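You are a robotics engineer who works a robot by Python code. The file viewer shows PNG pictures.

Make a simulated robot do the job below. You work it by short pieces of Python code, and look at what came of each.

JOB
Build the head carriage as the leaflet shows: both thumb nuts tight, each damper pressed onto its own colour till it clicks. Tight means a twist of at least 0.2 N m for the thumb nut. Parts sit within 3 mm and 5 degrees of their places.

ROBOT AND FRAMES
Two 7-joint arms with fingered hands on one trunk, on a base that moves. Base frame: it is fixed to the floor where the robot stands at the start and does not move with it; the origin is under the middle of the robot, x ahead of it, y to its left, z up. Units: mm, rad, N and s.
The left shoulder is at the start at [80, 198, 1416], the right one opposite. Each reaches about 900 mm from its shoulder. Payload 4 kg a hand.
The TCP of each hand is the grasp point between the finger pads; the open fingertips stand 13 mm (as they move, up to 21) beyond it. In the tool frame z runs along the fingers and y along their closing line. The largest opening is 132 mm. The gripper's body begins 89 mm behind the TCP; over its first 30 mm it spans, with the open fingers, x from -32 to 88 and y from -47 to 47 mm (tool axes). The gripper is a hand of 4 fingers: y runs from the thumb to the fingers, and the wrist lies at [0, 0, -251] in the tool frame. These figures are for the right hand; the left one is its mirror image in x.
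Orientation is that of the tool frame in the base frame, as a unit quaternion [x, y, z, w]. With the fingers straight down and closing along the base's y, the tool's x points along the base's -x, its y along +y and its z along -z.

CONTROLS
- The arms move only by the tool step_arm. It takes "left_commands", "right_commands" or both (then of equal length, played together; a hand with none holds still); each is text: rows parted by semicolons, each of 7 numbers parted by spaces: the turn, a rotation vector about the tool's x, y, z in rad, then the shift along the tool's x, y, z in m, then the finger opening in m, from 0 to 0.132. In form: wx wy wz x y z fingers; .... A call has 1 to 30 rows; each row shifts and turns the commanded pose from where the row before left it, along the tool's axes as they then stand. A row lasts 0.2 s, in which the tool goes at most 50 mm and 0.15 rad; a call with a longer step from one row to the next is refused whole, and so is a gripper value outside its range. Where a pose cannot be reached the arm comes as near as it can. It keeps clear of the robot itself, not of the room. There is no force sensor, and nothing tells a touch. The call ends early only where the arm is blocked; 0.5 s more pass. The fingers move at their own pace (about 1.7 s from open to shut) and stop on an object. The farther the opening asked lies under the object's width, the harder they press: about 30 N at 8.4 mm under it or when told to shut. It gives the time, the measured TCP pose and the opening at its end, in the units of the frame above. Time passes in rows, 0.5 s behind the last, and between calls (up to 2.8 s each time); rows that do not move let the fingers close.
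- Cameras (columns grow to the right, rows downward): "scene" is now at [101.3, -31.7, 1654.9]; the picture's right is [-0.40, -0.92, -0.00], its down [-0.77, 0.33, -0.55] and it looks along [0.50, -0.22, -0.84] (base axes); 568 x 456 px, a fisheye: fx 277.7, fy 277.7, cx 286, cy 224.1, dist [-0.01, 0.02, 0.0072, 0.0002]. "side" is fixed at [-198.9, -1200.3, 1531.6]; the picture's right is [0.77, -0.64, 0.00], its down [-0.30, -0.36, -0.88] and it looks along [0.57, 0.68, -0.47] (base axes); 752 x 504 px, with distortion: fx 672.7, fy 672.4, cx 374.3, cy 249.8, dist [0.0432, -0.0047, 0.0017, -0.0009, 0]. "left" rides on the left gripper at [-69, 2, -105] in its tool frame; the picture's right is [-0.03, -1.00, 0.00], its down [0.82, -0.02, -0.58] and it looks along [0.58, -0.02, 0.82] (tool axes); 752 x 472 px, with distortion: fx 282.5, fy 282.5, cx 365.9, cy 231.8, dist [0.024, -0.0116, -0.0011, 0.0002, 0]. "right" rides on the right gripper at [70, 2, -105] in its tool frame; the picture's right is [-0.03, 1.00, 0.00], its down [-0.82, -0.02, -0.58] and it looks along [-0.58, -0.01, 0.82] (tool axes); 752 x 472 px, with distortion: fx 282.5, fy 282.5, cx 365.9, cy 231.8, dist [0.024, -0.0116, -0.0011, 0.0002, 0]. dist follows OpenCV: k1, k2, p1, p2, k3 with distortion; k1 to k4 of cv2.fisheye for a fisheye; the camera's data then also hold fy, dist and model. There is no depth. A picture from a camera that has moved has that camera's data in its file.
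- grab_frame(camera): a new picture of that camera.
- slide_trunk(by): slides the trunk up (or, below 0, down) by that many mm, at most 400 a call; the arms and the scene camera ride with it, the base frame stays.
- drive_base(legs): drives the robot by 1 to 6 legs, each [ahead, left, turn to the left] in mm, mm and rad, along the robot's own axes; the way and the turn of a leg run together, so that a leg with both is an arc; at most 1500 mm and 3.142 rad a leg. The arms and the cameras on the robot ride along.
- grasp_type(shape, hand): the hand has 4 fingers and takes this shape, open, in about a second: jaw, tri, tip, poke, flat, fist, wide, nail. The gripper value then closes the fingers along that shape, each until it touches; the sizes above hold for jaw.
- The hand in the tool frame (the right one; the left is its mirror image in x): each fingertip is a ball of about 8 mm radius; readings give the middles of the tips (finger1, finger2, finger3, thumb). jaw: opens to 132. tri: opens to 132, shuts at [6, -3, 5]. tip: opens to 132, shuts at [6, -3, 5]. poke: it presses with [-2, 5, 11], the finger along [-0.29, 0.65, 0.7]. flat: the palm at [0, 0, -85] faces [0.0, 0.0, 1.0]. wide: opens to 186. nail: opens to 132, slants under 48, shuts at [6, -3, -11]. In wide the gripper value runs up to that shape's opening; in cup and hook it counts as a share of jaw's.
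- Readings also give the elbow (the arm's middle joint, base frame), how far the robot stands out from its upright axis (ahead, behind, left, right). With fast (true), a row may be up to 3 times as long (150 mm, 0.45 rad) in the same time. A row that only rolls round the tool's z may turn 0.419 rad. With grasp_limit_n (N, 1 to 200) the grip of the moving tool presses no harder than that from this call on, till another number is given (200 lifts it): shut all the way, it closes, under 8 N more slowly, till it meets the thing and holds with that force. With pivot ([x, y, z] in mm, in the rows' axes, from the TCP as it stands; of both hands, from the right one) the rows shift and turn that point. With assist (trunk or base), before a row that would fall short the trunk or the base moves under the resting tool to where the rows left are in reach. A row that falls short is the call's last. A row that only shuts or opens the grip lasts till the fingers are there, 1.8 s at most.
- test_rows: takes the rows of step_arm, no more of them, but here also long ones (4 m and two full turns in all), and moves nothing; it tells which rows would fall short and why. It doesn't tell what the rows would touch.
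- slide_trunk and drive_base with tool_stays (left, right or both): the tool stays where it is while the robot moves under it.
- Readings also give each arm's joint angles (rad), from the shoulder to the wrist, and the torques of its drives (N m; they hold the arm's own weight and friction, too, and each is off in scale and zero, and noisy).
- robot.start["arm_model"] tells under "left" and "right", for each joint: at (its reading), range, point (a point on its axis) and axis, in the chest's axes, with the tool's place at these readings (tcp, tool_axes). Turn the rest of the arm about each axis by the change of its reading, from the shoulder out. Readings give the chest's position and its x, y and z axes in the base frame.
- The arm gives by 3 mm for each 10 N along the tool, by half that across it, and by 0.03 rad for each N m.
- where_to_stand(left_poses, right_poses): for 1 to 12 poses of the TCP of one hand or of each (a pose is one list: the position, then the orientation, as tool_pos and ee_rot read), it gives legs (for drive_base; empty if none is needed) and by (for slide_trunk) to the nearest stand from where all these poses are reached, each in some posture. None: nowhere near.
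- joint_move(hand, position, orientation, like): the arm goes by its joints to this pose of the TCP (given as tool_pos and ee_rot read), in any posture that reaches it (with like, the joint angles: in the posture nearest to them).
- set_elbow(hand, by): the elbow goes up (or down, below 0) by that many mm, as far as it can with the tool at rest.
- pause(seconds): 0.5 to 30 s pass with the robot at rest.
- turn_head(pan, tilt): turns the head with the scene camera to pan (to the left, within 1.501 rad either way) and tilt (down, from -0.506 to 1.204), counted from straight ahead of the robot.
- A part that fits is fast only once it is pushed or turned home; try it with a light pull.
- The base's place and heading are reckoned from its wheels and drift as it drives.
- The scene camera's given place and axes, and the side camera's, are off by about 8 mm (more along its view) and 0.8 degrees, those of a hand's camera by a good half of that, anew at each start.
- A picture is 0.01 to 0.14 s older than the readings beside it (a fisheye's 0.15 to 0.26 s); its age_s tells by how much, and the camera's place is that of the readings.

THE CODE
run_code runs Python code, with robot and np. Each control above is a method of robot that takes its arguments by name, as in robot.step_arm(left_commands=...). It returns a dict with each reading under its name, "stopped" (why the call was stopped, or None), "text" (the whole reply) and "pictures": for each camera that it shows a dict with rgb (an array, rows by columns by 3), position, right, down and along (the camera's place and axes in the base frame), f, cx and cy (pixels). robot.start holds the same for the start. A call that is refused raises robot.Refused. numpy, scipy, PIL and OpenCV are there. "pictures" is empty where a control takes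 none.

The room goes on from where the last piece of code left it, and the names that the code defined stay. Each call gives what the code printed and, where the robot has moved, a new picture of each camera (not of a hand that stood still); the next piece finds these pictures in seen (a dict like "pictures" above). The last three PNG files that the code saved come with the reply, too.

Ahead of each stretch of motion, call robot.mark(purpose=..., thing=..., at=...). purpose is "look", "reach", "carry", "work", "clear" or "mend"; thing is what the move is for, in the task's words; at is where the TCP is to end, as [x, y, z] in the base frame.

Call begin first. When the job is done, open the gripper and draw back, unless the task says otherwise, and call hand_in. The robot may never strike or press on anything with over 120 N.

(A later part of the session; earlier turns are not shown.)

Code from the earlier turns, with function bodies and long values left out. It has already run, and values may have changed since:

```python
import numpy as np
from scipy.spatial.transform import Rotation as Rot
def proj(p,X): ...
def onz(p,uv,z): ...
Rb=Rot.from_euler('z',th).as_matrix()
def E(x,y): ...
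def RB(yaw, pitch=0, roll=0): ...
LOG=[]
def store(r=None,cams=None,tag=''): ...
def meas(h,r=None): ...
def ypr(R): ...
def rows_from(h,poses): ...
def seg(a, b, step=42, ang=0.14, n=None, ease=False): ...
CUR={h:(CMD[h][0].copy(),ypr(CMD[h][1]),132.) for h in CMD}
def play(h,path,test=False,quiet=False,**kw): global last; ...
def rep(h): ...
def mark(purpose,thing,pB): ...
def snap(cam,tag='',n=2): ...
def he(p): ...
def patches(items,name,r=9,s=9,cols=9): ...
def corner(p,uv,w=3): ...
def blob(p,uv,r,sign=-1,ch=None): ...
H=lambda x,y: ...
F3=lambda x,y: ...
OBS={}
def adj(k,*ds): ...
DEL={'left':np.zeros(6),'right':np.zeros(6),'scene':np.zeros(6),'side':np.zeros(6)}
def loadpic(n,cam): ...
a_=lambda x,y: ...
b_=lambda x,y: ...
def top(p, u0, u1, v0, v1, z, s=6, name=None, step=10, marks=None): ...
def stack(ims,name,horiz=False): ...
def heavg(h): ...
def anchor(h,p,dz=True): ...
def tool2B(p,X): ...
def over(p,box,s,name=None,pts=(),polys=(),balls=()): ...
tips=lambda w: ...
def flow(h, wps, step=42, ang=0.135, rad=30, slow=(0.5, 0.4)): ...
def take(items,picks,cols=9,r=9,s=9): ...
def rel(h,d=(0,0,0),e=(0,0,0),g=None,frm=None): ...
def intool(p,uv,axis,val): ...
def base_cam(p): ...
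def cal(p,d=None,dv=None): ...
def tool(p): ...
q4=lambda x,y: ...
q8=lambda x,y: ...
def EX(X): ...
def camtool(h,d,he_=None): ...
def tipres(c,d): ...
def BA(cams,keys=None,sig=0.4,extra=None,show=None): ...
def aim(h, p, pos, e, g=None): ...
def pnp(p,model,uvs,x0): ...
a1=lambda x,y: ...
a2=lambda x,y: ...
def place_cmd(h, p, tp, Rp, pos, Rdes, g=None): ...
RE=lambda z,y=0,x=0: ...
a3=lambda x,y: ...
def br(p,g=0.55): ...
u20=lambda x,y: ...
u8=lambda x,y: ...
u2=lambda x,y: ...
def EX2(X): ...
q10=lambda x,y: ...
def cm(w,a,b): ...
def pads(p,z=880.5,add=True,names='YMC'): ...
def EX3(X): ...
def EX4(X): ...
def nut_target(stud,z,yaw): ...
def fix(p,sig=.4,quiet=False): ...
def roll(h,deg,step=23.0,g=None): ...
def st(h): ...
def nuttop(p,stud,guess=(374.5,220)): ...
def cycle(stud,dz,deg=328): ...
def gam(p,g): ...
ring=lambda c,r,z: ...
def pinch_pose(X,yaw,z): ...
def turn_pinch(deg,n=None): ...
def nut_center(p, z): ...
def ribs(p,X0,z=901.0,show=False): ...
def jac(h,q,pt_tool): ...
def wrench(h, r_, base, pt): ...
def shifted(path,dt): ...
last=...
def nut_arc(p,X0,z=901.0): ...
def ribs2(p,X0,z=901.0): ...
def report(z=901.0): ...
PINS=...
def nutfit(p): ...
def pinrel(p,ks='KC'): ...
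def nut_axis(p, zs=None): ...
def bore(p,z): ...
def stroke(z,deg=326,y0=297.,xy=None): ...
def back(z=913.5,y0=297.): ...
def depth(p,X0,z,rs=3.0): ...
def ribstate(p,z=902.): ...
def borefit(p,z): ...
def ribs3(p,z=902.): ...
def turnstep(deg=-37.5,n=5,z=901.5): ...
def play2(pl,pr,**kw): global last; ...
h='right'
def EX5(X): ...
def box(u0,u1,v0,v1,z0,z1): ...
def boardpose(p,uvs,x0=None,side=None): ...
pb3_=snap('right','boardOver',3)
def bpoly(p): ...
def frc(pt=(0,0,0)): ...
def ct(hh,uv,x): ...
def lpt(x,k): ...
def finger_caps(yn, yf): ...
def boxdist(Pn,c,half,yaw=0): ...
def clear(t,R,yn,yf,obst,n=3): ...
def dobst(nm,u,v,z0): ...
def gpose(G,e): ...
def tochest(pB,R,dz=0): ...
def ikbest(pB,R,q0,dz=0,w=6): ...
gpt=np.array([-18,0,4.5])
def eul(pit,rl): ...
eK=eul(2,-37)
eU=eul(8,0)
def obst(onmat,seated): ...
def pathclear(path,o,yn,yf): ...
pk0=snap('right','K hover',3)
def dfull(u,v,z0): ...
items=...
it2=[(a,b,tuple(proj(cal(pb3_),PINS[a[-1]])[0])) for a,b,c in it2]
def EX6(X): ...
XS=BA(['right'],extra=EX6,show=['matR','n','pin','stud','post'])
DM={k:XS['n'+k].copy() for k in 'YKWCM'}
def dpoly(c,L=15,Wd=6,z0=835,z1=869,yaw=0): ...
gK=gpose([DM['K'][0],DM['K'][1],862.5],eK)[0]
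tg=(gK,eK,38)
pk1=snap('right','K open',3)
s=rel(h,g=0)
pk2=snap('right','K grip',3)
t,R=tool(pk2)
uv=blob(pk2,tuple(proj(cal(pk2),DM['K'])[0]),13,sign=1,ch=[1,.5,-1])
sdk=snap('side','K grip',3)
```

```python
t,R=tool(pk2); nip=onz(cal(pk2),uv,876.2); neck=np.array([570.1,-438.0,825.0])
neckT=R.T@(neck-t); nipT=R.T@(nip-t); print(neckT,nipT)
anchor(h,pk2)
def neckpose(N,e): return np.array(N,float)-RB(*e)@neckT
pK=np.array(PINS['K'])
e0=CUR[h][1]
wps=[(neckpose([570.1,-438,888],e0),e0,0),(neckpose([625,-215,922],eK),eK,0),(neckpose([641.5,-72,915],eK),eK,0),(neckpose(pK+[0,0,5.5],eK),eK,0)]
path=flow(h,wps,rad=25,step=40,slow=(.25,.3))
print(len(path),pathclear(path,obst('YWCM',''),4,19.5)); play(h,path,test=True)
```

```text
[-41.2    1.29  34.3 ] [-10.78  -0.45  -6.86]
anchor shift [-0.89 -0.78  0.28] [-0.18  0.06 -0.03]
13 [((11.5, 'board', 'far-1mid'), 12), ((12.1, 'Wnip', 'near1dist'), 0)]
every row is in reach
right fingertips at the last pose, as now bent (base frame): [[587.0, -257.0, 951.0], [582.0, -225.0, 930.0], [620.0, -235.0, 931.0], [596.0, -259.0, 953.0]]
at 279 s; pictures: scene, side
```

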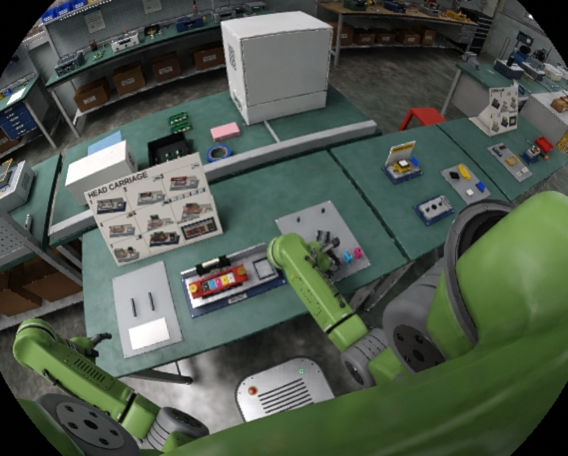

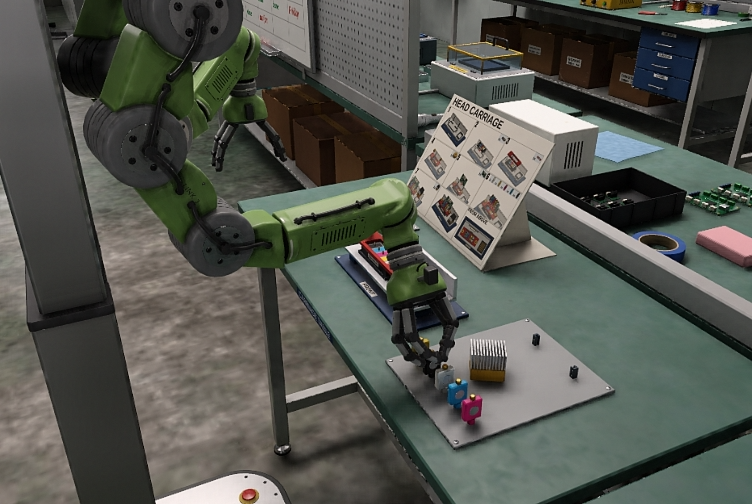

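```python
print(np.array([p+RB(*e)@neckT for p,e,g in path]).round(0).tolist())
mark('carry','black damper',neckpose([641.5,pK[1],879.3],eK))
play(h,path)
pk3=snap('right','K over',3); sdk3=snap('side','K over',3); Lk3=snap('left','K over',3); t,R=tool(pk3); print('neck',t+R@neckT)
items=[('pin'+k,pk3,tuple(proj(cal(pk3),PINS[k])[0])) for k in 'CMYW']
patches(items,'b.png',r=9,s=12,cols=5)
N=t+R@neckT; pol=dfull(N[0],N[1],N[2])
stack([over(gam(pk3,.6),(280,200,450,330),5),over(gam(sdk3,.6),(350,200,410,270),9,polys=pol,pts=[N,pK]),over(gam(Lk3,.6),(465,345,525,425),7,polys=pol,pts=[N,pK])],'a.png',horiz=True)
```

```text
[[570.0, -438.0, 835.0], [571.0, -436.0, 875.0], [578.0, -405.0, 893.0], [588.0, -366.0, 899.0], [597.0, -328.0, 905.0], [607.0, -289.0, 911.0], [616.0, -251.0, 916.0], [625.0, -212.0, 921.0], [630.0, -173.0, 920.0], [634.0, -133.0, 918.0], [639.0, -93.0, 916.0], [642.0, -70.0, 904.0], [642.0, -68.0, 893.0]]
t 282.5 right pos [641.05 -78.89 944.8 ] ypr [ 88.89   1.63 -36.94] err [0.04 1.06 0.  ] rot [0.08 0.03 0.1 ] w 5.9 
   q [-0.843, 0.628, 0.314, 0.524, 1.702, 2.487, -0.18] tq [0.16, 15.63, 14.09, 7.35, -0.48, -0.11, -0.03]
neck [640.91 -66.38 892.59]
at 283 s; pictures: scene, right, side, b.png, a.png
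```

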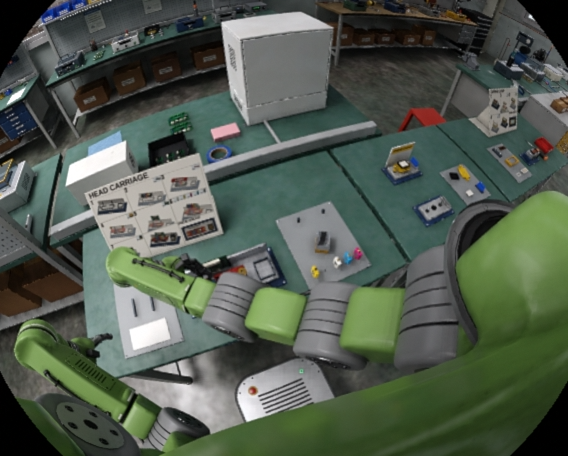

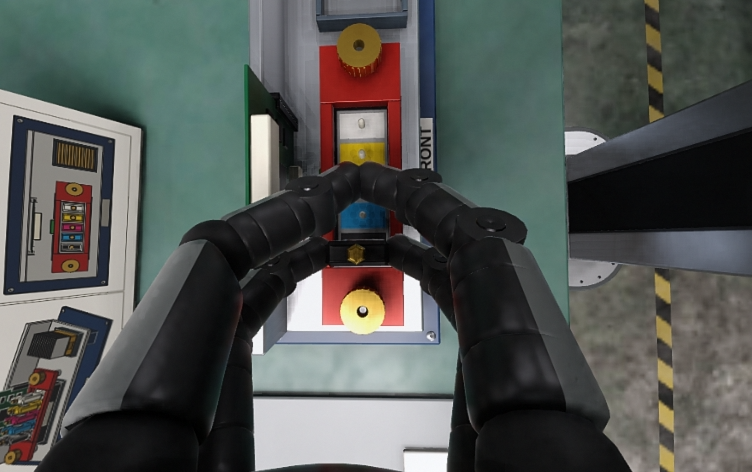

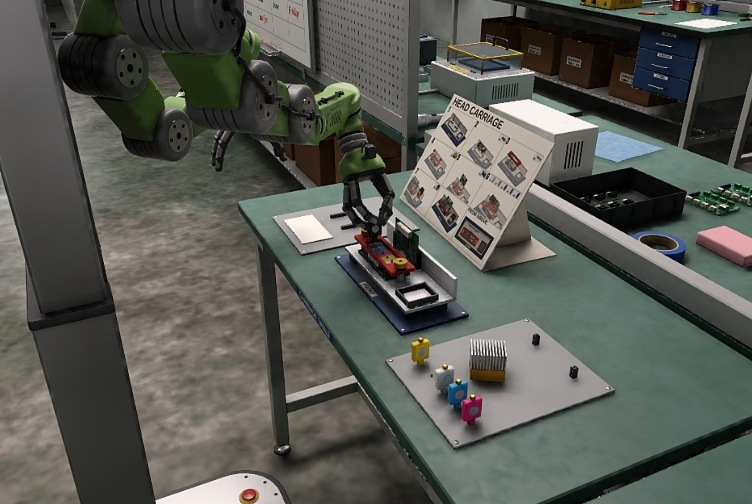

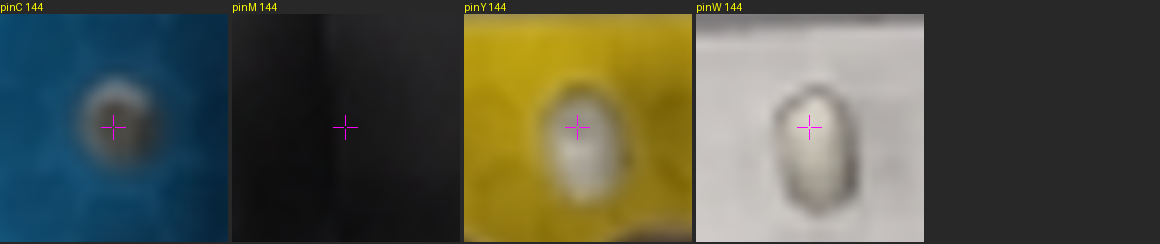

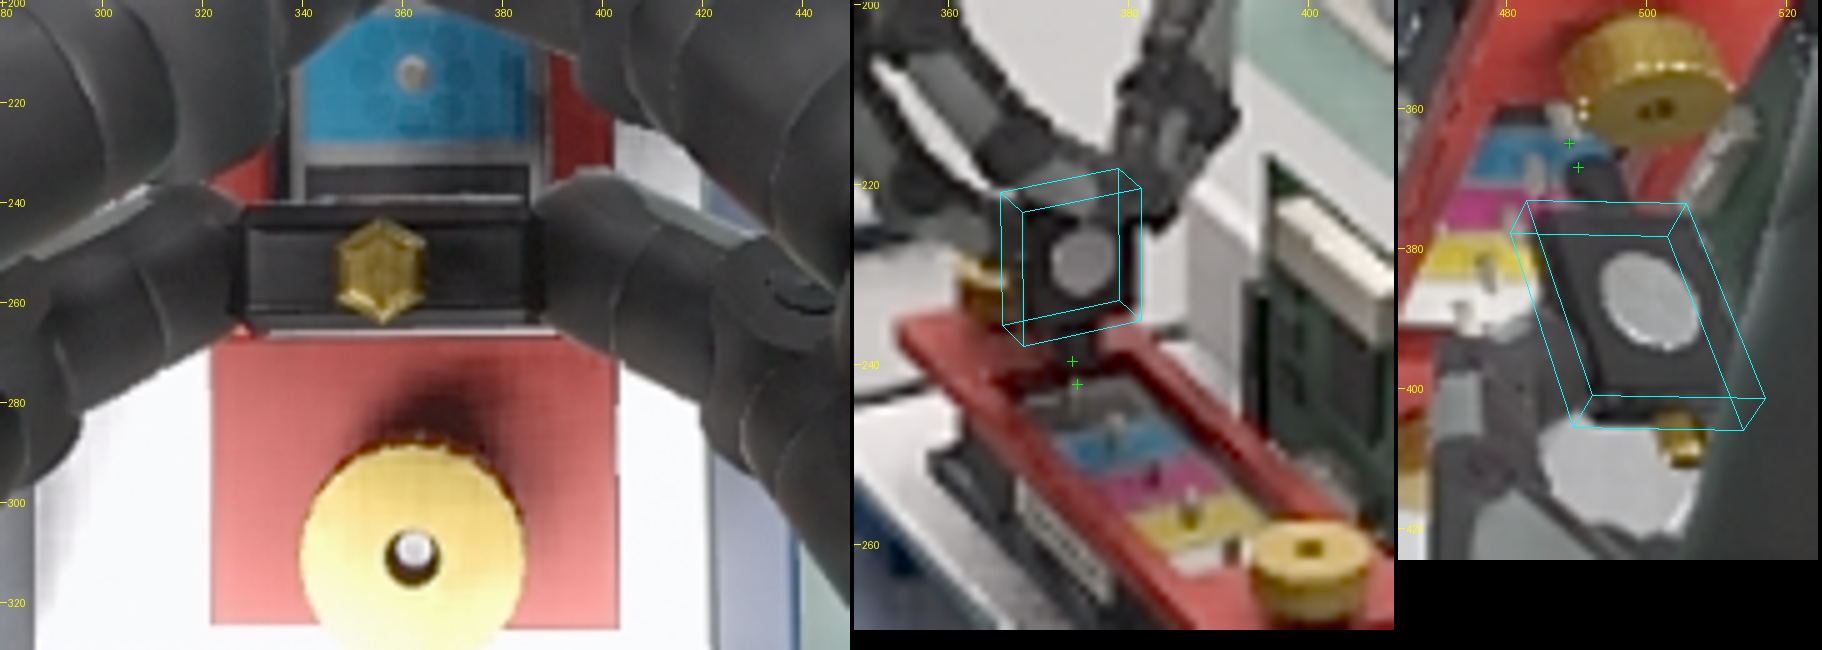

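```python
baseR=np.array(last['right_joint torques'])
def dstate(tag):
    p=snap('right',tag,3); t,R=tool(p); N=t+R@neckT
    w,s_,_=wrench('right',last,baseR,tuple(neckT)); F=Rb.T@np.array(last['chest axes']).T@w[:3]
    uv=blob(p,tuple(proj(camtool('right',DEL['right']),nipT)[0]),13,sign=1,ch=[1,.5,-1])
    print(tag,'t',last['clock'],'neck',N.round(1),'cmd neck',(CUR[h][0]+RB(*CUR[h][1])@neckT).round(1),'F',F.round(1),'nip px',np.round(uv,1),'tips',last['right_fingertips']); return p,N,F
a=rel(h,(0.3,-1.8,-2.5)); b=rel(h,(0.3,-1.8,-9.5))
play(h,[a]+seg(a,b,n=3),quiet=True); pk4,N,F=dstate('K on')
```

```text
K on t 283.6 neck [641.1 -68.2 882.4] cmd neck [641.8 -69.5 883.1] F [ 1.   0.8 -1.8] nip px [355.2 253.6] tips [[18.0, 6.2, 5.5], [-18.1, 18.5, 3.6], [-17.5, -19.2, 4.5], [18.6, -3.8, 4.2]]
at 284 s; pictures: scene, right, side
```

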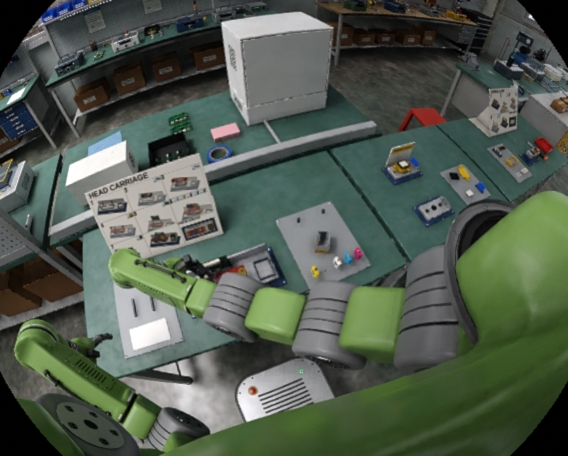

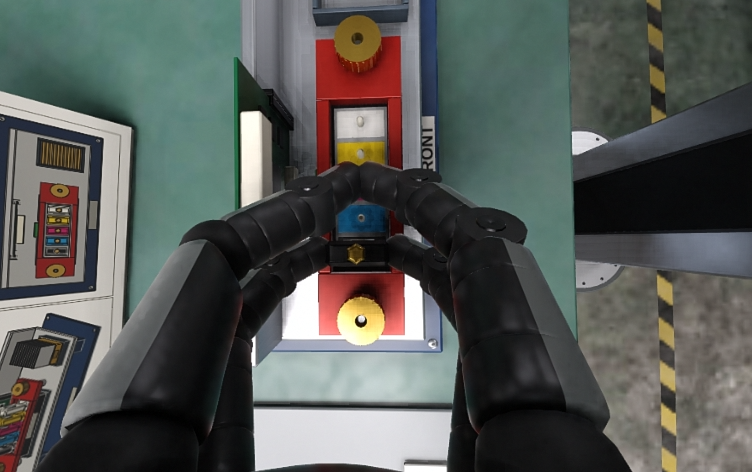

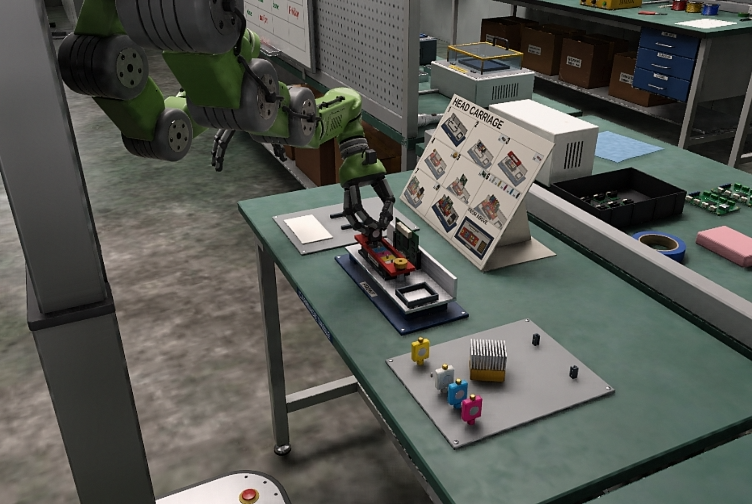

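```python
mark('work','black damper',neckpose([641.5,pK[1],878.5],eK))
for k in range(3):
    play(h,seg(CUR[h],rel(h,(0,0,-3.5)),n=1),quiet=True); p,N,F=dstate('K press')
    if F[2]<-14 or np.hypot(*F[:2])>10: break
pk5=p
```

```text
K press t 284.0 neck [641.2 -67.8 879.4] cmd neck [641.8 -69.5 879.6] F [-0.1 -0.2 -1.4] nip px [355. 254.] tips [[18.0, 6.2, 5.5], [-18.1, 18.5, 3.6], [-17.5, -19.2, 4.5], [18.6, -3.8, 4.2]]
K press t 284.6 neck [640.6 -67.8 878. ] cmd neck [641.8 -69.5 876.1] F [ 0.4  1.2 -7.8] nip px [354.1 254.1] tips [[18.0, 6.2, 5.5], [-18.1, 18.5, 3.6], [-17.4, -20.6, 3.7], [18.6, -3.8, 4.2]]
K press t 285.3 neck [641.3 -67.8 876.7] cmd neck [641.8 -69.5 872.6] F [  0.9   2.9 -13.5] nip px [354.4 254.4] tips [[18.0, 6.2, 5.5], [-18.1, 18.5, 3.6], [-17.4, -20.6, 3.7], [18.6, -3.8, 4.2]]
at 285 s; pictures: scene, right, side
```

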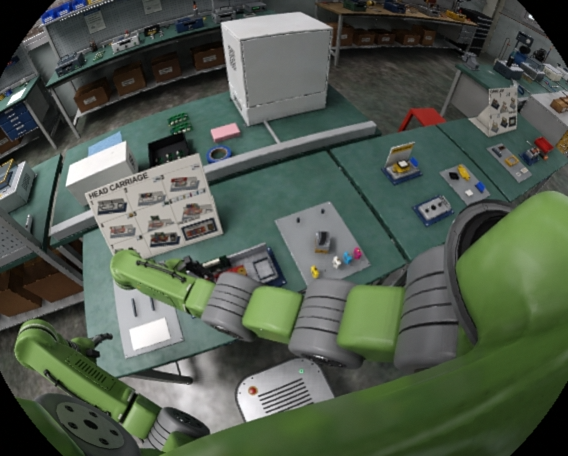

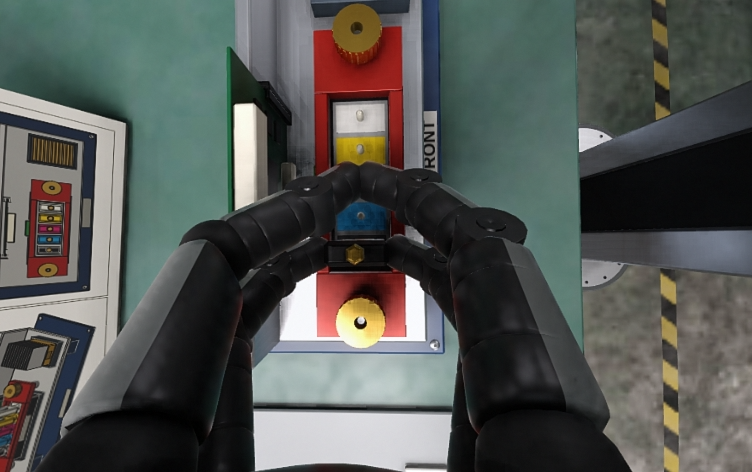

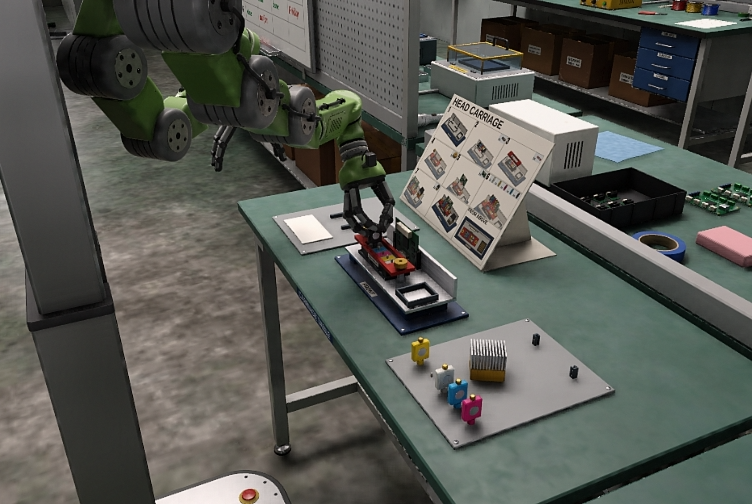

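```python
play(h,seg(CUR[h],rel(h,(0,0,-4.5)),n=1),quiet=True); pk6,N,F=dstate('K press')
zc=(CUR[h][0]+RB(*CUR[h][1])@neckT)[2]
play(h,seg(CUR[h],rel(h,(0,0,881.5-zc)),n=3),quiet=True); pk7,N,F=dstate('K pull')
sd_=snap('side','K pull',3); L_=snap('left','K pull',3); pol=dfull(641.5,pK[1],878.5)
stack([over(gam(pk7,.6),(280,200,450,330),5),over(gam(sd_,.6),(350,200,410,270),9,polys=pol),over(gam(L_,.6),(465,345,525,425),7,polys=pol)],'a.png',horiz=True)
```

```text
K press t 285.9 neck [641.6 -67.3 875.4] cmd neck [641.8 -69.5 868.1] F [  3.8   6.9 -27.7] nip px [354.5 254.3] tips [[18.0, 6.2, 5.5], [-18.1, 18.5, 3.6], [-18.2, -18.7, 2.5], [18.6, -3.8, 4.2]]
K pull t 287.4 neck [640.2 -68.9 881.5] cmd neck [641.8 -69.5 881.5] F [ 0.8  0.3 -2.6] nip px [354.7 254.4] tips [[18.0, 6.2, 5.5], [-18.1, 18.5, 3.6], [-17.9, -20.5, 4.1], [18.6, -3.8, 4.2]]
at 287 s; pictures: scene, right, side, a.png
```

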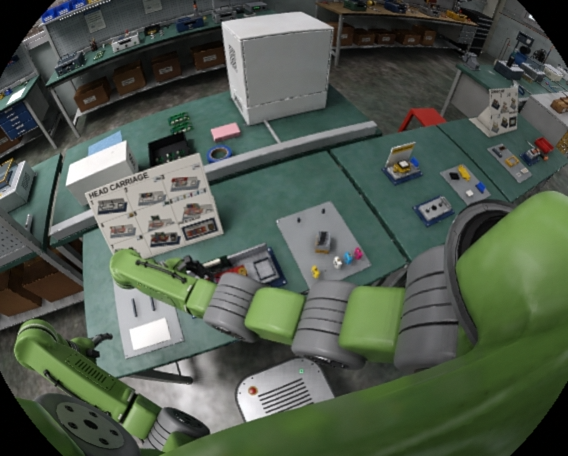

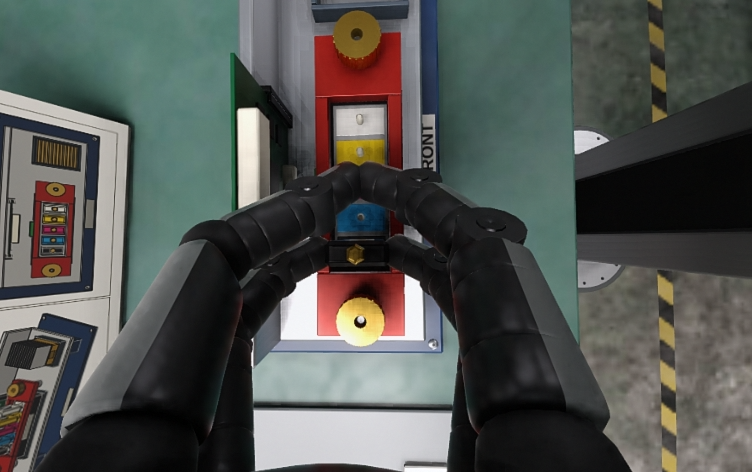

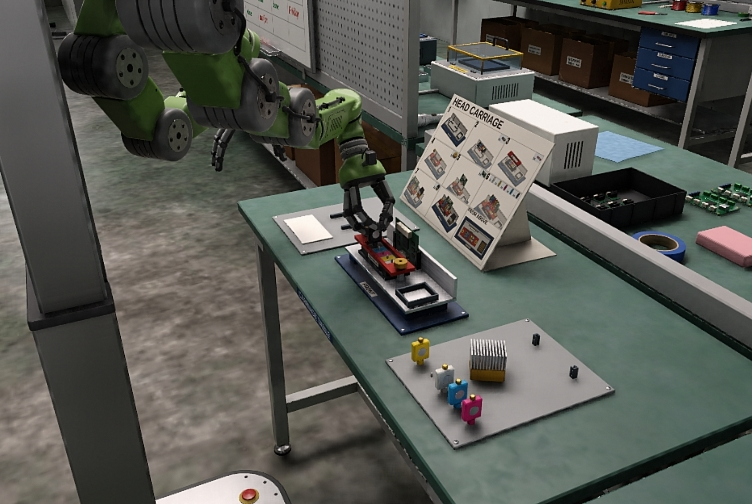

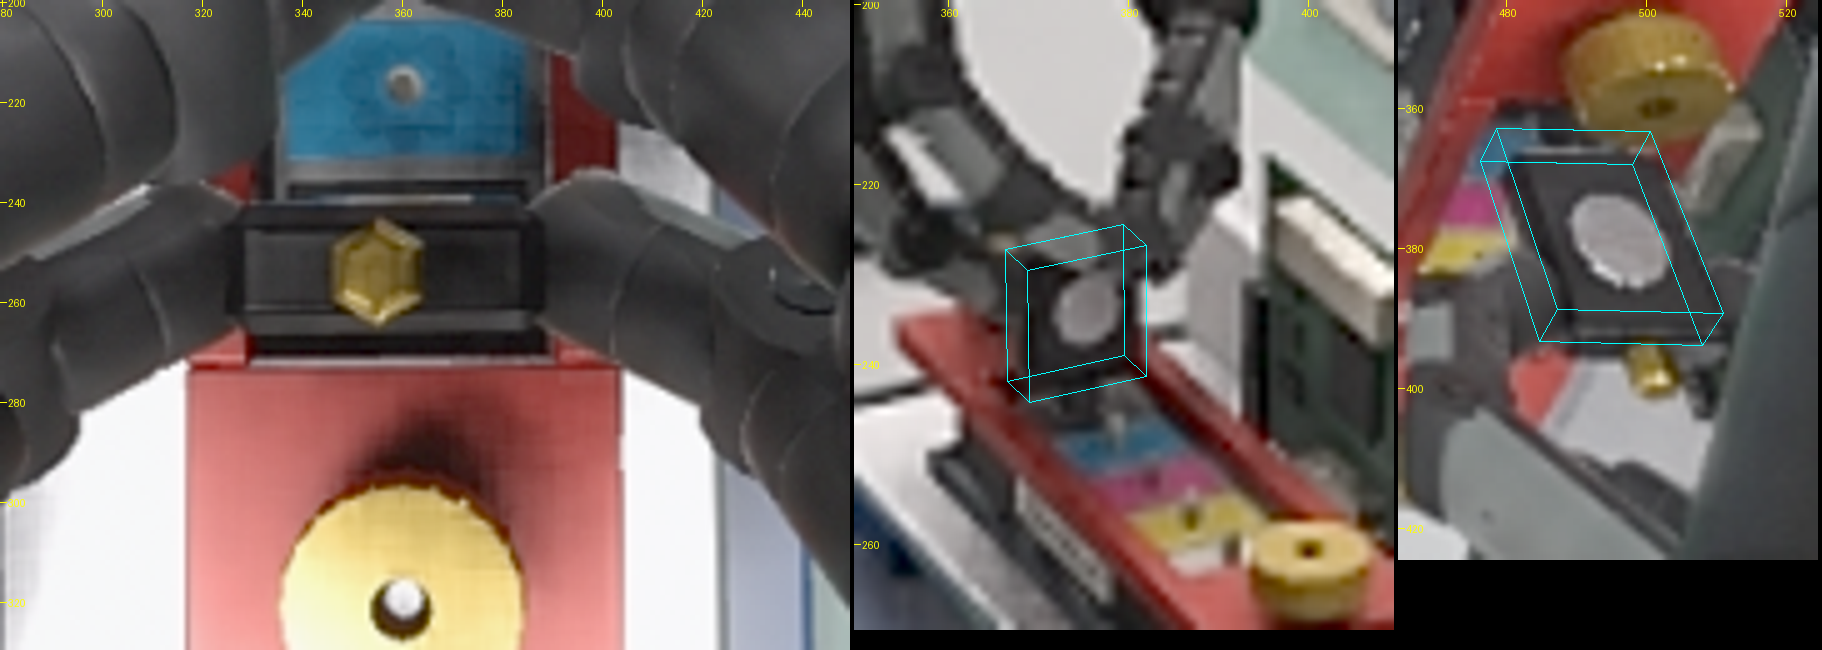

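```python
def memb(p,N,side):
    X=np.array([N[0],N[1]+side*6,N[2]+27]); uv0=proj(cal(p),X)[0]; uv=blob(p,tuple(uv0),10 if p['cam']=='left' else 6.5,sign=1); return np.array(uv),uv0
for p,Nn,sd_s in ((Lk3,[640.9,-66.4,892.6],1),(L_,[640.9,-68,881.5],1),(sdk3,[640.9,-66.4,892.6],-1),(sd_,[640.9,-68,881.5],-1)):
    uv,uv0=memb(p,Nn,sd_s); dz=proj(cal(p),[Nn[0],Nn[1]+sd_s*6,Nn[2]+28])[0]-uv0; print(p['cam'],uv.round(2),(uv-uv0).round(2),'px per mm z',dz.round(2))
play(h,seg(CUR[h],rel(h,(0,0,2.5)),n=1),quiet=True); pk8,N,F=dstate('K pull2')
sd2_=snap('side','K pull2',3); L2_=snap('left','K pull2',3)
for p,sd_s in ((L2_,1),(sd2_,-1)):
    uv,uv0=memb(p,[640.9,-68,884],sd_s); print(p['cam'],uv.round(2),(uv-uv0).round(2))
```

```text
left [500.51 387.59] [1.28 0.81] px per mm z [0.3  0.82]
left [496.2  378.89] [1.72 0.95] px per mm z [0.28 0.77]
side [376.29 227.66] [ 1.4  -1.56] px per mm z [-0.   -0.43]
side [375.86 232.57] [ 0.61 -1.76] px per mm z [-0.   -0.43]
K pull2 t 287.9 neck [641.  -67.7 882.6] cmd neck [641.8 -69.5 884. ] F [ 0.1 -0.3 -0.9] nip px [354.5 254.4] tips [[18.0, 6.2, 5.5], [-18.1, 18.5, 3.6], [-17.9, -20.5, 4.1], [18.6, -3.8, 4.2]]
left [497.13 380.3 ] [ 1.95 -0.61]
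side [376.39 232.2 ] [ 1.15 -1.05]
at 288 s; pictures: scene, side
```

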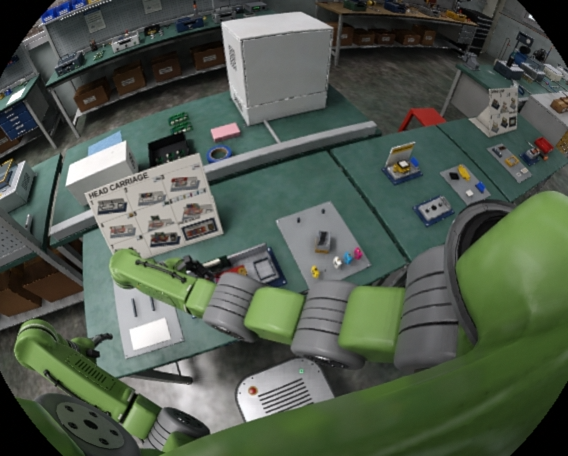

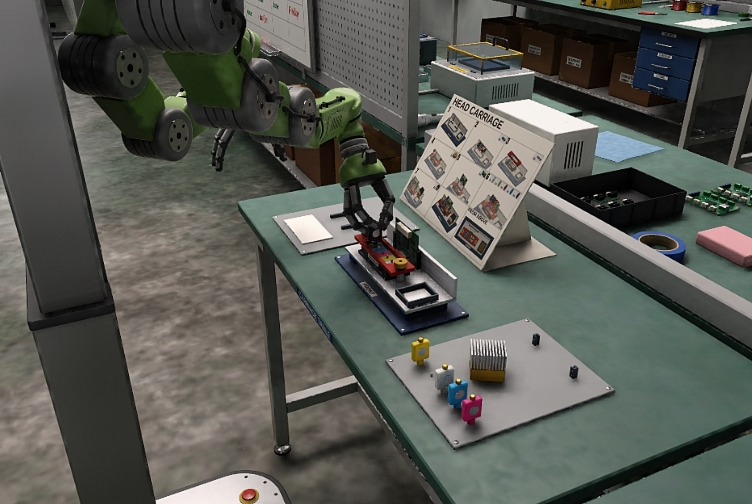

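```python
def cmdneck(): return (CUR[h][0]+RB(*CUR[h][1])@neckT)
def goz(z,n=1,dxy=(0,0)): play(h,seg(CUR[h],rel(h,(dxy[0],dxy[1],z-cmdneck()[2])),n=n),quiet=True)
def hmeas(k='K',sides=True):
    L=snap('left','h',4); S=snap('side','h',4); N0=[641.5,PINS[k][1],879]
    u1=np.array(blob(L,(495.8,377.5),10,sign=1)); ref=np.array(blob(L,(501.5,359.7),4.5,sign=-1)); u2=np.array(blob(S,(375.9,233.3),6.5,sign=1))
    print('    left',(u1-ref).round(2),ref.round(2),'side',u2.round(2)); return u1-ref,u2
hmeas()
mark('mend','black damper',neckpose([641.5,pK[1],877],eK))
goz(890,n=1); goz(880.5,n=2); dstate('K'); hmeas()
for z in (878.5,877,875.5,874,872.5,871):
    goz(z); p,N,F=dstate('K'); hmeas()
```

```text
left [-4.3  20.16] [501.43 360.13] side [376.39 232.19]
K t 289.3 neck [640.8 -68.6 880.8] cmd neck [641.8 -69.5 880.5] F [ 0.8  0.4 -1.6] nip px [354.7 254.7] tips [[18.0, 6.2, 5.5], [-18.1, 18.5, 3.6], [-17.9, -20.5, 4.1], [18.6, -3.8, 4.2]]
    left [-5.21 19.19] [501.58 360.09] side [375.94 232.9 ]
K t 290.0 neck [640.8 -66.8 878.5] cmd neck [641.8 -69.5 878.5] F [ 0.7  0.2 -2.7] nip px [354.4 254.5] tips [[18.0, 6.2, 5.5], [-18.1, 18.5, 3.6], [-17.9, -20.5, 4.1], [18.6, -3.8, 4.2]]
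    left [-5.46 17.6 ] [501.68 360.09] side [375.35 233.03]
K t 290.6 neck [641.2 -68.4 877.1] cmd neck [641.8 -69.5 877. ] F [ 0.6  0.1 -3.9] nip px [354.2 254.1] tips [[18.0, 6.2, 5.5], [-18.1, 18.5, 3.6], [-17.9, -20.5, 4.1], [18.6, -3.8, 4.2]]
    left [-6.02 16.72] [501.87 360.08] side [375.77 233.42]
K t 291.0 neck [641.4 -68.4 876.8] cmd neck [641.8 -69.5 875.5] F [ 2.6  0.4 -8.2] nip px [354.6 254.3] tips [[18.0, 6.2, 5.5], [-18.1, 18.5, 3.6], [-18.1, -19.5, 3.7], [18.6, -3.8, 4.2]]
    left [-5.75 16.69] [501.69 360.19] side [375.56 233.07]
K t 291.6 neck [641.5 -67.1 876.2] cmd neck [641.8 -69.5 874. ] F [  3.4   1.9 -14.6] nip px [354. 254.] tips [[18.0, 6.2, 5.5], [-18.1, 18.5, 3.6], [-18.1, -19.5, 3.7], [18.6, -3.8, 4.2]]
    left [-5.43 16.59] [501.87 359.87] side [375.07 233.  ]
K t 291.9 neck [641.4 -66.9 876. ] cmd neck [641.8 -69.5 872.5] F [  1.8   4.4 -16.1] nip px [354.1 254.2] tips [[18.0, 6.2, 5.5], [-18.1, 18.5, 3.6], [-18.1, -19.9, 4.2], [18.6, -3.8, 4.2]]
    left [-5.61 16.61] [502.17 359.91] side [375.03 233.  ]
K t 292.3 neck [641.6 -67.3 876.9] cmd neck [641.8 -69.5 871. ] F [  3.4   4.2 -19.2] nip px [354.3 253.9] tips [[18.0, 6.2, 5.5], [-18.1, 18.5, 3.6], [-17.2, -19.2, 4.5], [18.6, -3.8, 4.2]]
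    left [-5.72 16.9 ] [502.73 359.17] side [374.89 232.83]
at 292 s; pictures: scene, right, side
```

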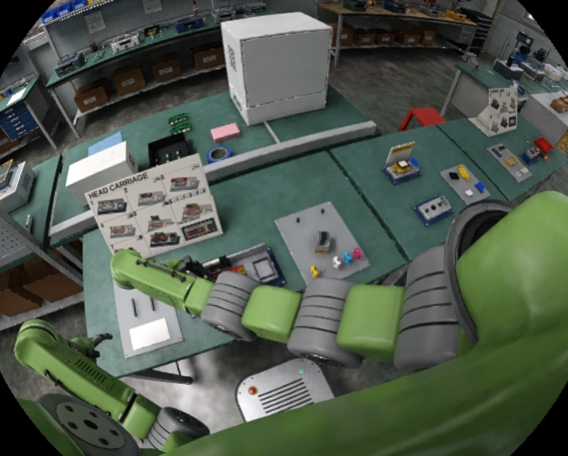

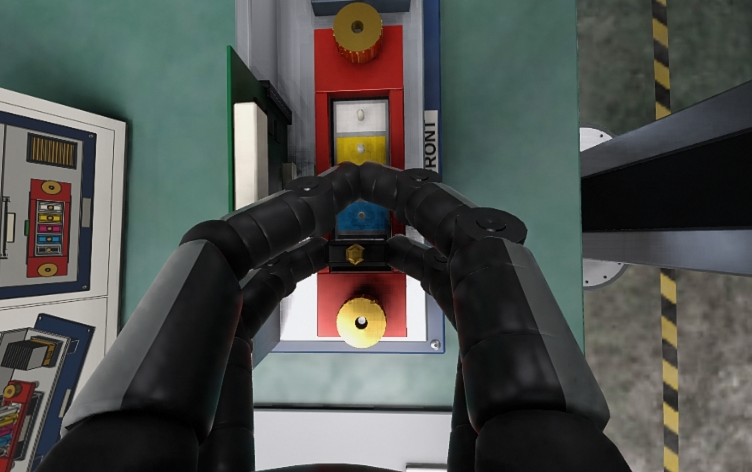

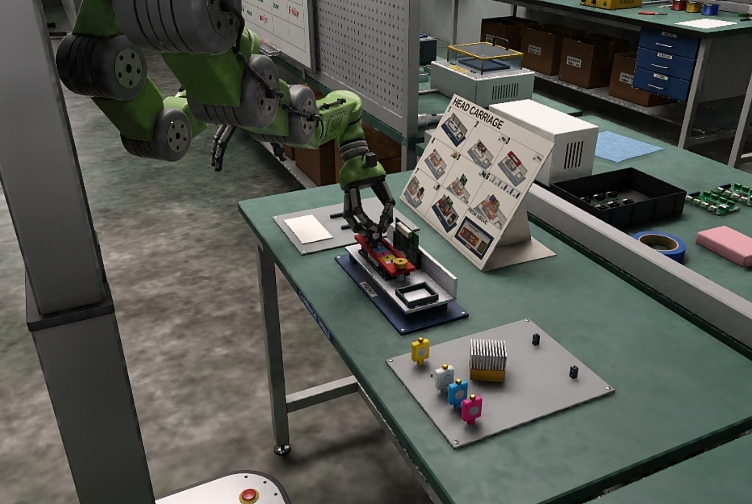

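```python
goz(878.7,n=2); p,N,F=dstate('K pull'); hmeas()
```

```text
K pull t 293.2 neck [641.3 -68.5 877.6] cmd neck [641.8 -69.5 878.7] F [-0.5 -0.3 -1.3] nip px [354.3 254.4] tips [[18.0, 6.2, 5.5], [-18.1, 18.5, 3.6], [-18.2, -19.5, 4.0], [18.6, -3.8, 4.2]]
    left [-5.55 16.73] [501.25 360.59] side [375.75 233.41]
at 293 s; pictures: scene, side
```

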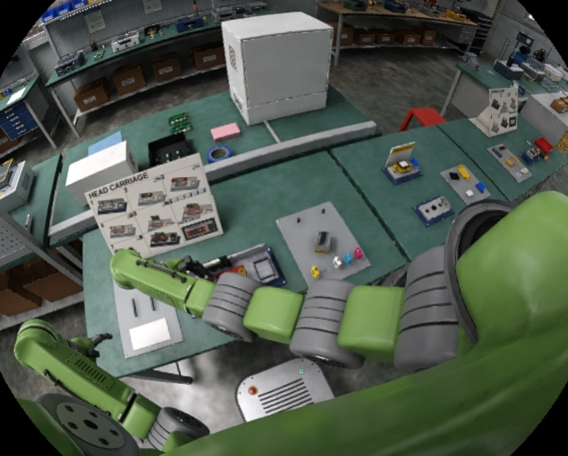

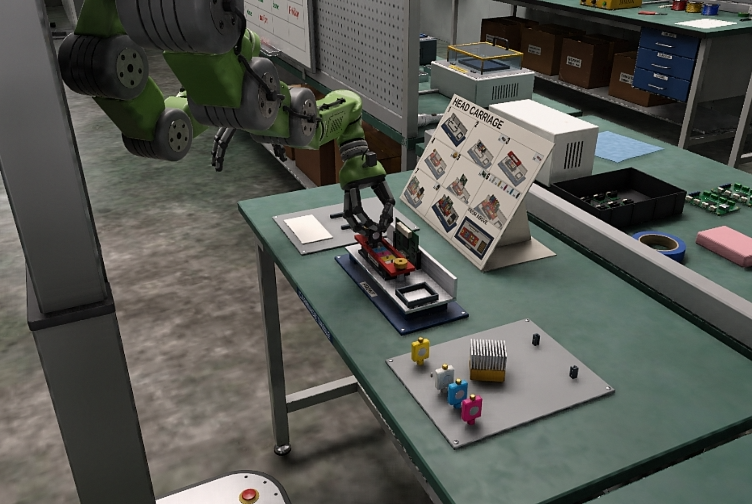

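```python
goz(880.0); p,N,F=dstate('K pull'); hmeas(); print(last['right_joint torques'],baseR)
```

```text
K pull t 293.7 neck [641.1 -68.6 878. ] cmd neck [641.8 -69.5 880. ] F [-1.9 -1.9  3.3] nip px [354.  254.1] tips [[18.0, 6.2, 5.5], [-18.1, 18.5, 3.6], [-18.2, -19.5, 4.0], [18.6, -3.8, 4.2]]
    left [-5.72 16.84] [501.37 360.2 ] side [375.79 233.34]
[0.05, 16.2, 13.85, 6.98, -0.74, 0.32, 0.04] [ 0.16 15.63 14.09  7.35 -0.48 -0.11 -0.03]
at 294 s; pictures: scene, side
```

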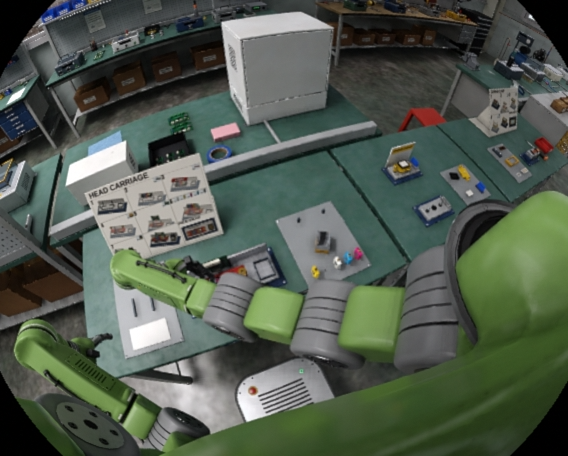

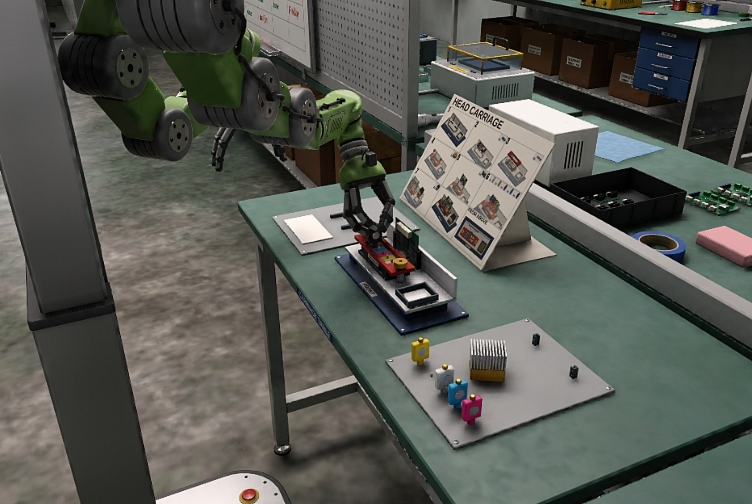

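```python
def release_and_go(name,nxt,e,onmat,seated,g=33,zneutral=876.6):
    a=rel(h,(0,0,zneutral-cmdneck()[2])); b=(a[0],a[1],g); c_=rel(h,(0,0,24),frm=b)
    mark('clear',name,c_[0])
    play(h,[a,b,b]+seg(b,c_,n=2),quiet=True)
    p=snap('right','released '+name,3); return p
pk9=release_and_go('black damper',None,None,None,None,g=36); hmeas(); anchor(h,pk9)
def to_pick(k,e,onmat,seated,dv=0):
    hov=gpose([DM[k][0],DM[k][1]+dv,862.5+26],e)[0]; c=CUR[h]
    path=flow(h,[(c[0]+[-6,-25,22],c[1]*.85+e*.15,38),(hov+[6,25,30],e,38),(hov,e,38)],rad=25,step=42)
    print(len(path),pathclear(path,obst(onmat,seated),27,27)); return path
path=to_pick('M',eU,'YWCM','K')
over(gam(pk9,.6),(280,150,450,330),5,'a.png',polys=dfull(641.5,PINS['K'][1],877))
```

```text
left [-5.7  16.82] [501.78 359.9 ] side [376.67 235.04]
anchor shift [-1.14  0.94 -1.07] [0.17 0.03 0.11]
14 [((11.9, 'M', 'far1dist'), 13), ((21.0, 'conn', 'far-1dist'), 0)]
at 296 s; pictures: scene, right, side, a.png
```

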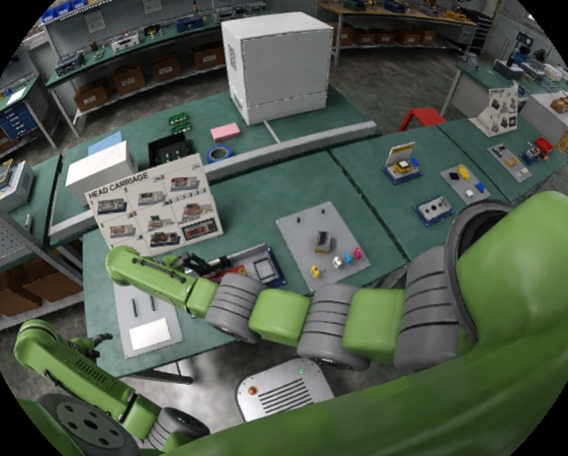

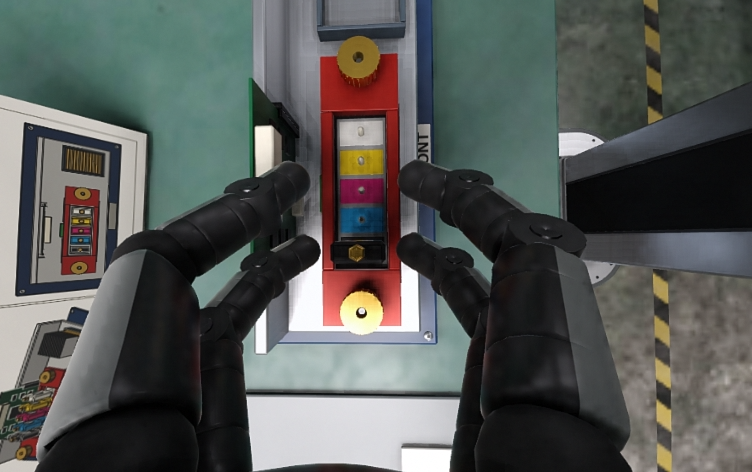

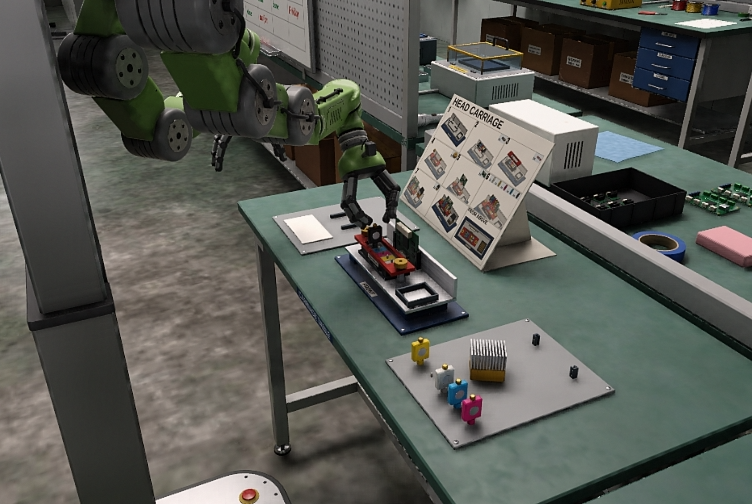

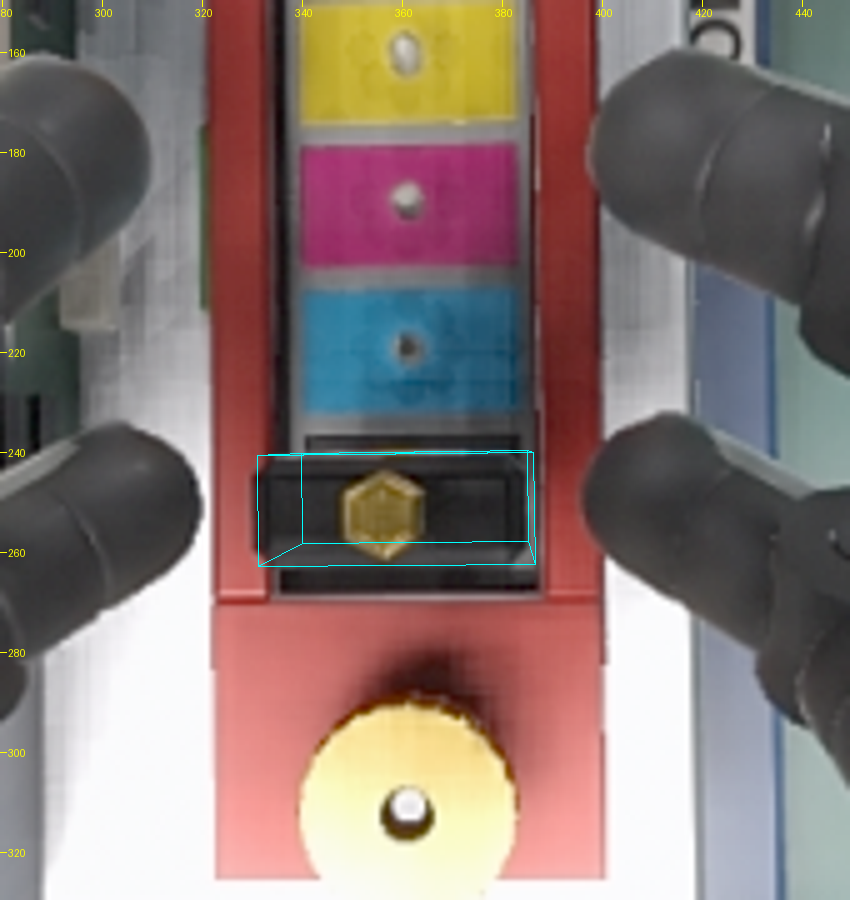

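```python
gM=gpose([DM['M'][0],DM['M'][1],862.5],eU)[0]
mark('reach','magenta damper',gM)
play(h,path)
pm0=snap('right','M hover',3)
items=[('n'+k,pm0,tuple(proj(cal(pm0),DM[k])[0])) for k in 'MCW']+[(k,pm0,tuple(proj(cal(pm0),XS[k])[0])) for k in ('matRFR','matRFL')]
patches(items,'b.png',r=11,s=9,cols=5)
over(gam(pm0,.6),(280,120,450,330),4,'a.png',polys=dfull(*DM['M'][:2],825.0))
```

```text
t 299.6 right pos [ 570.88 -574.68  893.9 ] ypr [89.95  7.78 -0.05] err [0.65 0.94 0.94] rot [-0.04  0.22 -0.05] w 36.6 
   q [0.703, -0.33, 0.777, 1.304, 2.56, 2.018, -1.361] tq [-0.19, 6.88, 12.05, 8.32, 0.2, -0.16, 0.08]
at 300 s; pictures: scene, right, side, b.png, a.png
```

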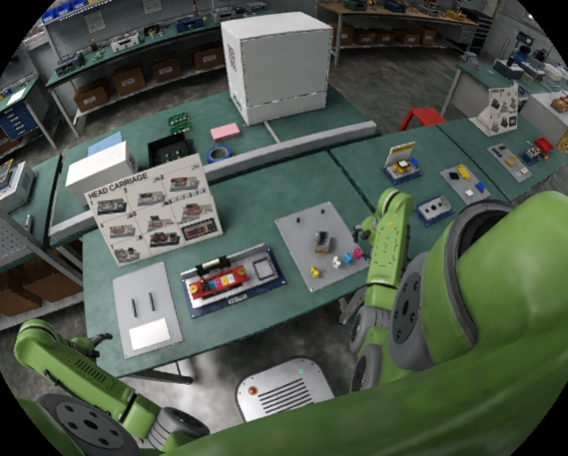

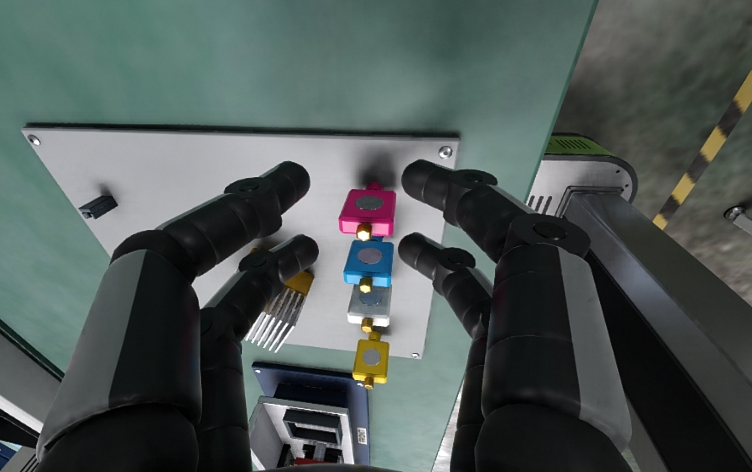

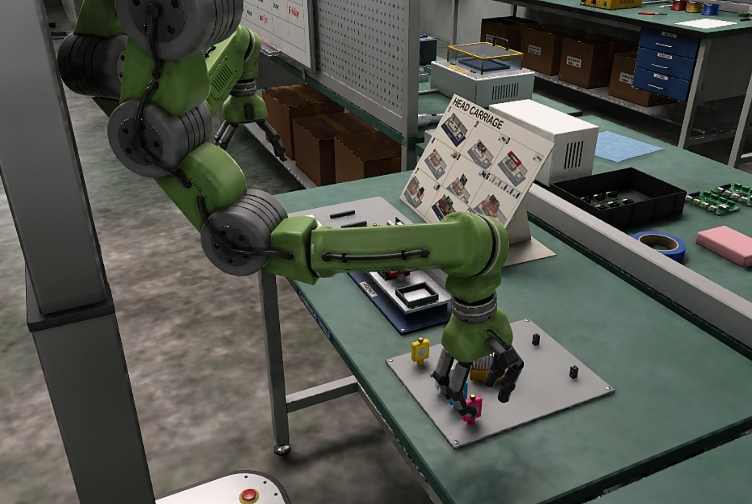

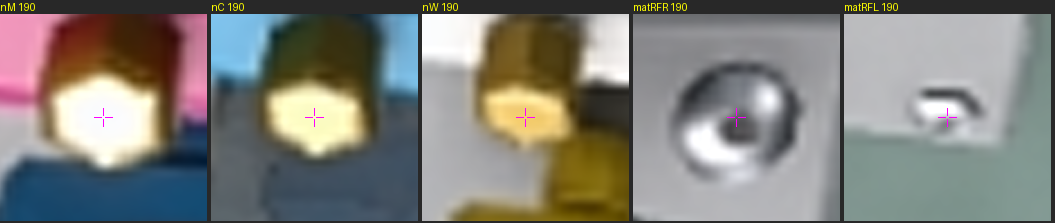

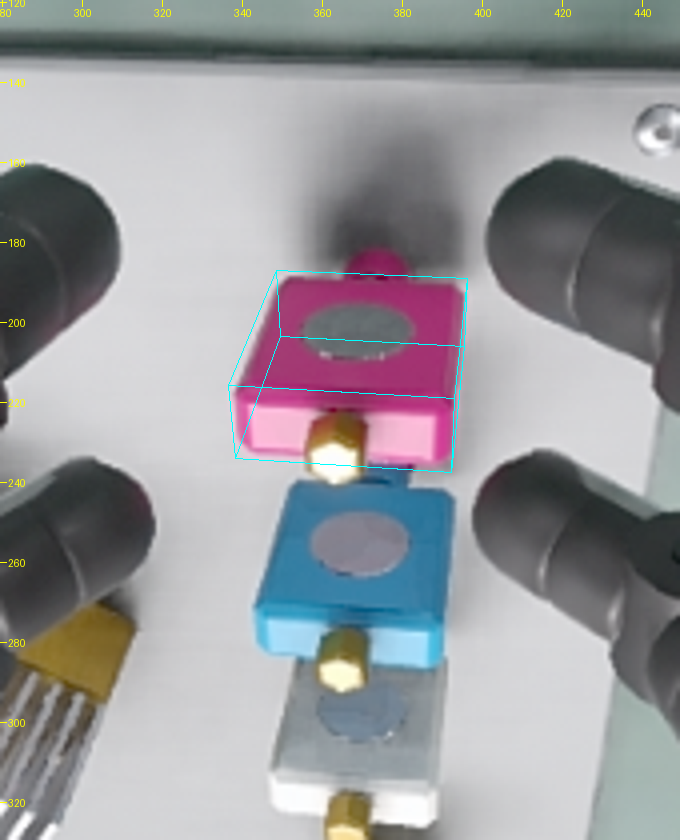

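```python
def pick(k,name,e,p,dv=0.):
    anchor(h,p); g_=gpose([DM[k][0],DM[k][1]+dv,862.5],e)[0]
    play(h,seg(CUR[h],(g_,e,CUR[h][2]),n=4,ease=True),quiet=True)
    p1=snap('right',k+' open',3); t,R=tool(p1)
    uv=blob(p1,tuple(proj(cal(p1),DM[k])[0]),9,sign=1,ch=[1,.8,-.5]); X=onz(cal(p1),uv,876.2); gp_=t+R@gpt
    print('nipple',np.round(uv,1),X.round(2),'grip pt',gp_.round(2),'off',(X-gp_)[:2].round(2)); return p1,X,gp_
pm1,X,gp_=pick('M','magenta damper',eU,pm0)
over(gam(pm1,.6),(290,170,440,310),6,'a.png',polys=dfull(*DM['M'][:2],825.0),pts=[DM['M']],balls=[(tool2B(pm1,x),8) for x in tips(37)])
```

```text
anchor shift [0.59 0.08 0.31] [-0.01 -0.24 -0.05]
nipple [355.4 268.9] [ 570.69 -556.88  876.2 ] grip pt [ 571.57 -557.79  864.02] off [-0.88  0.91]
at 301 s; pictures: scene, right, side, a.png
```

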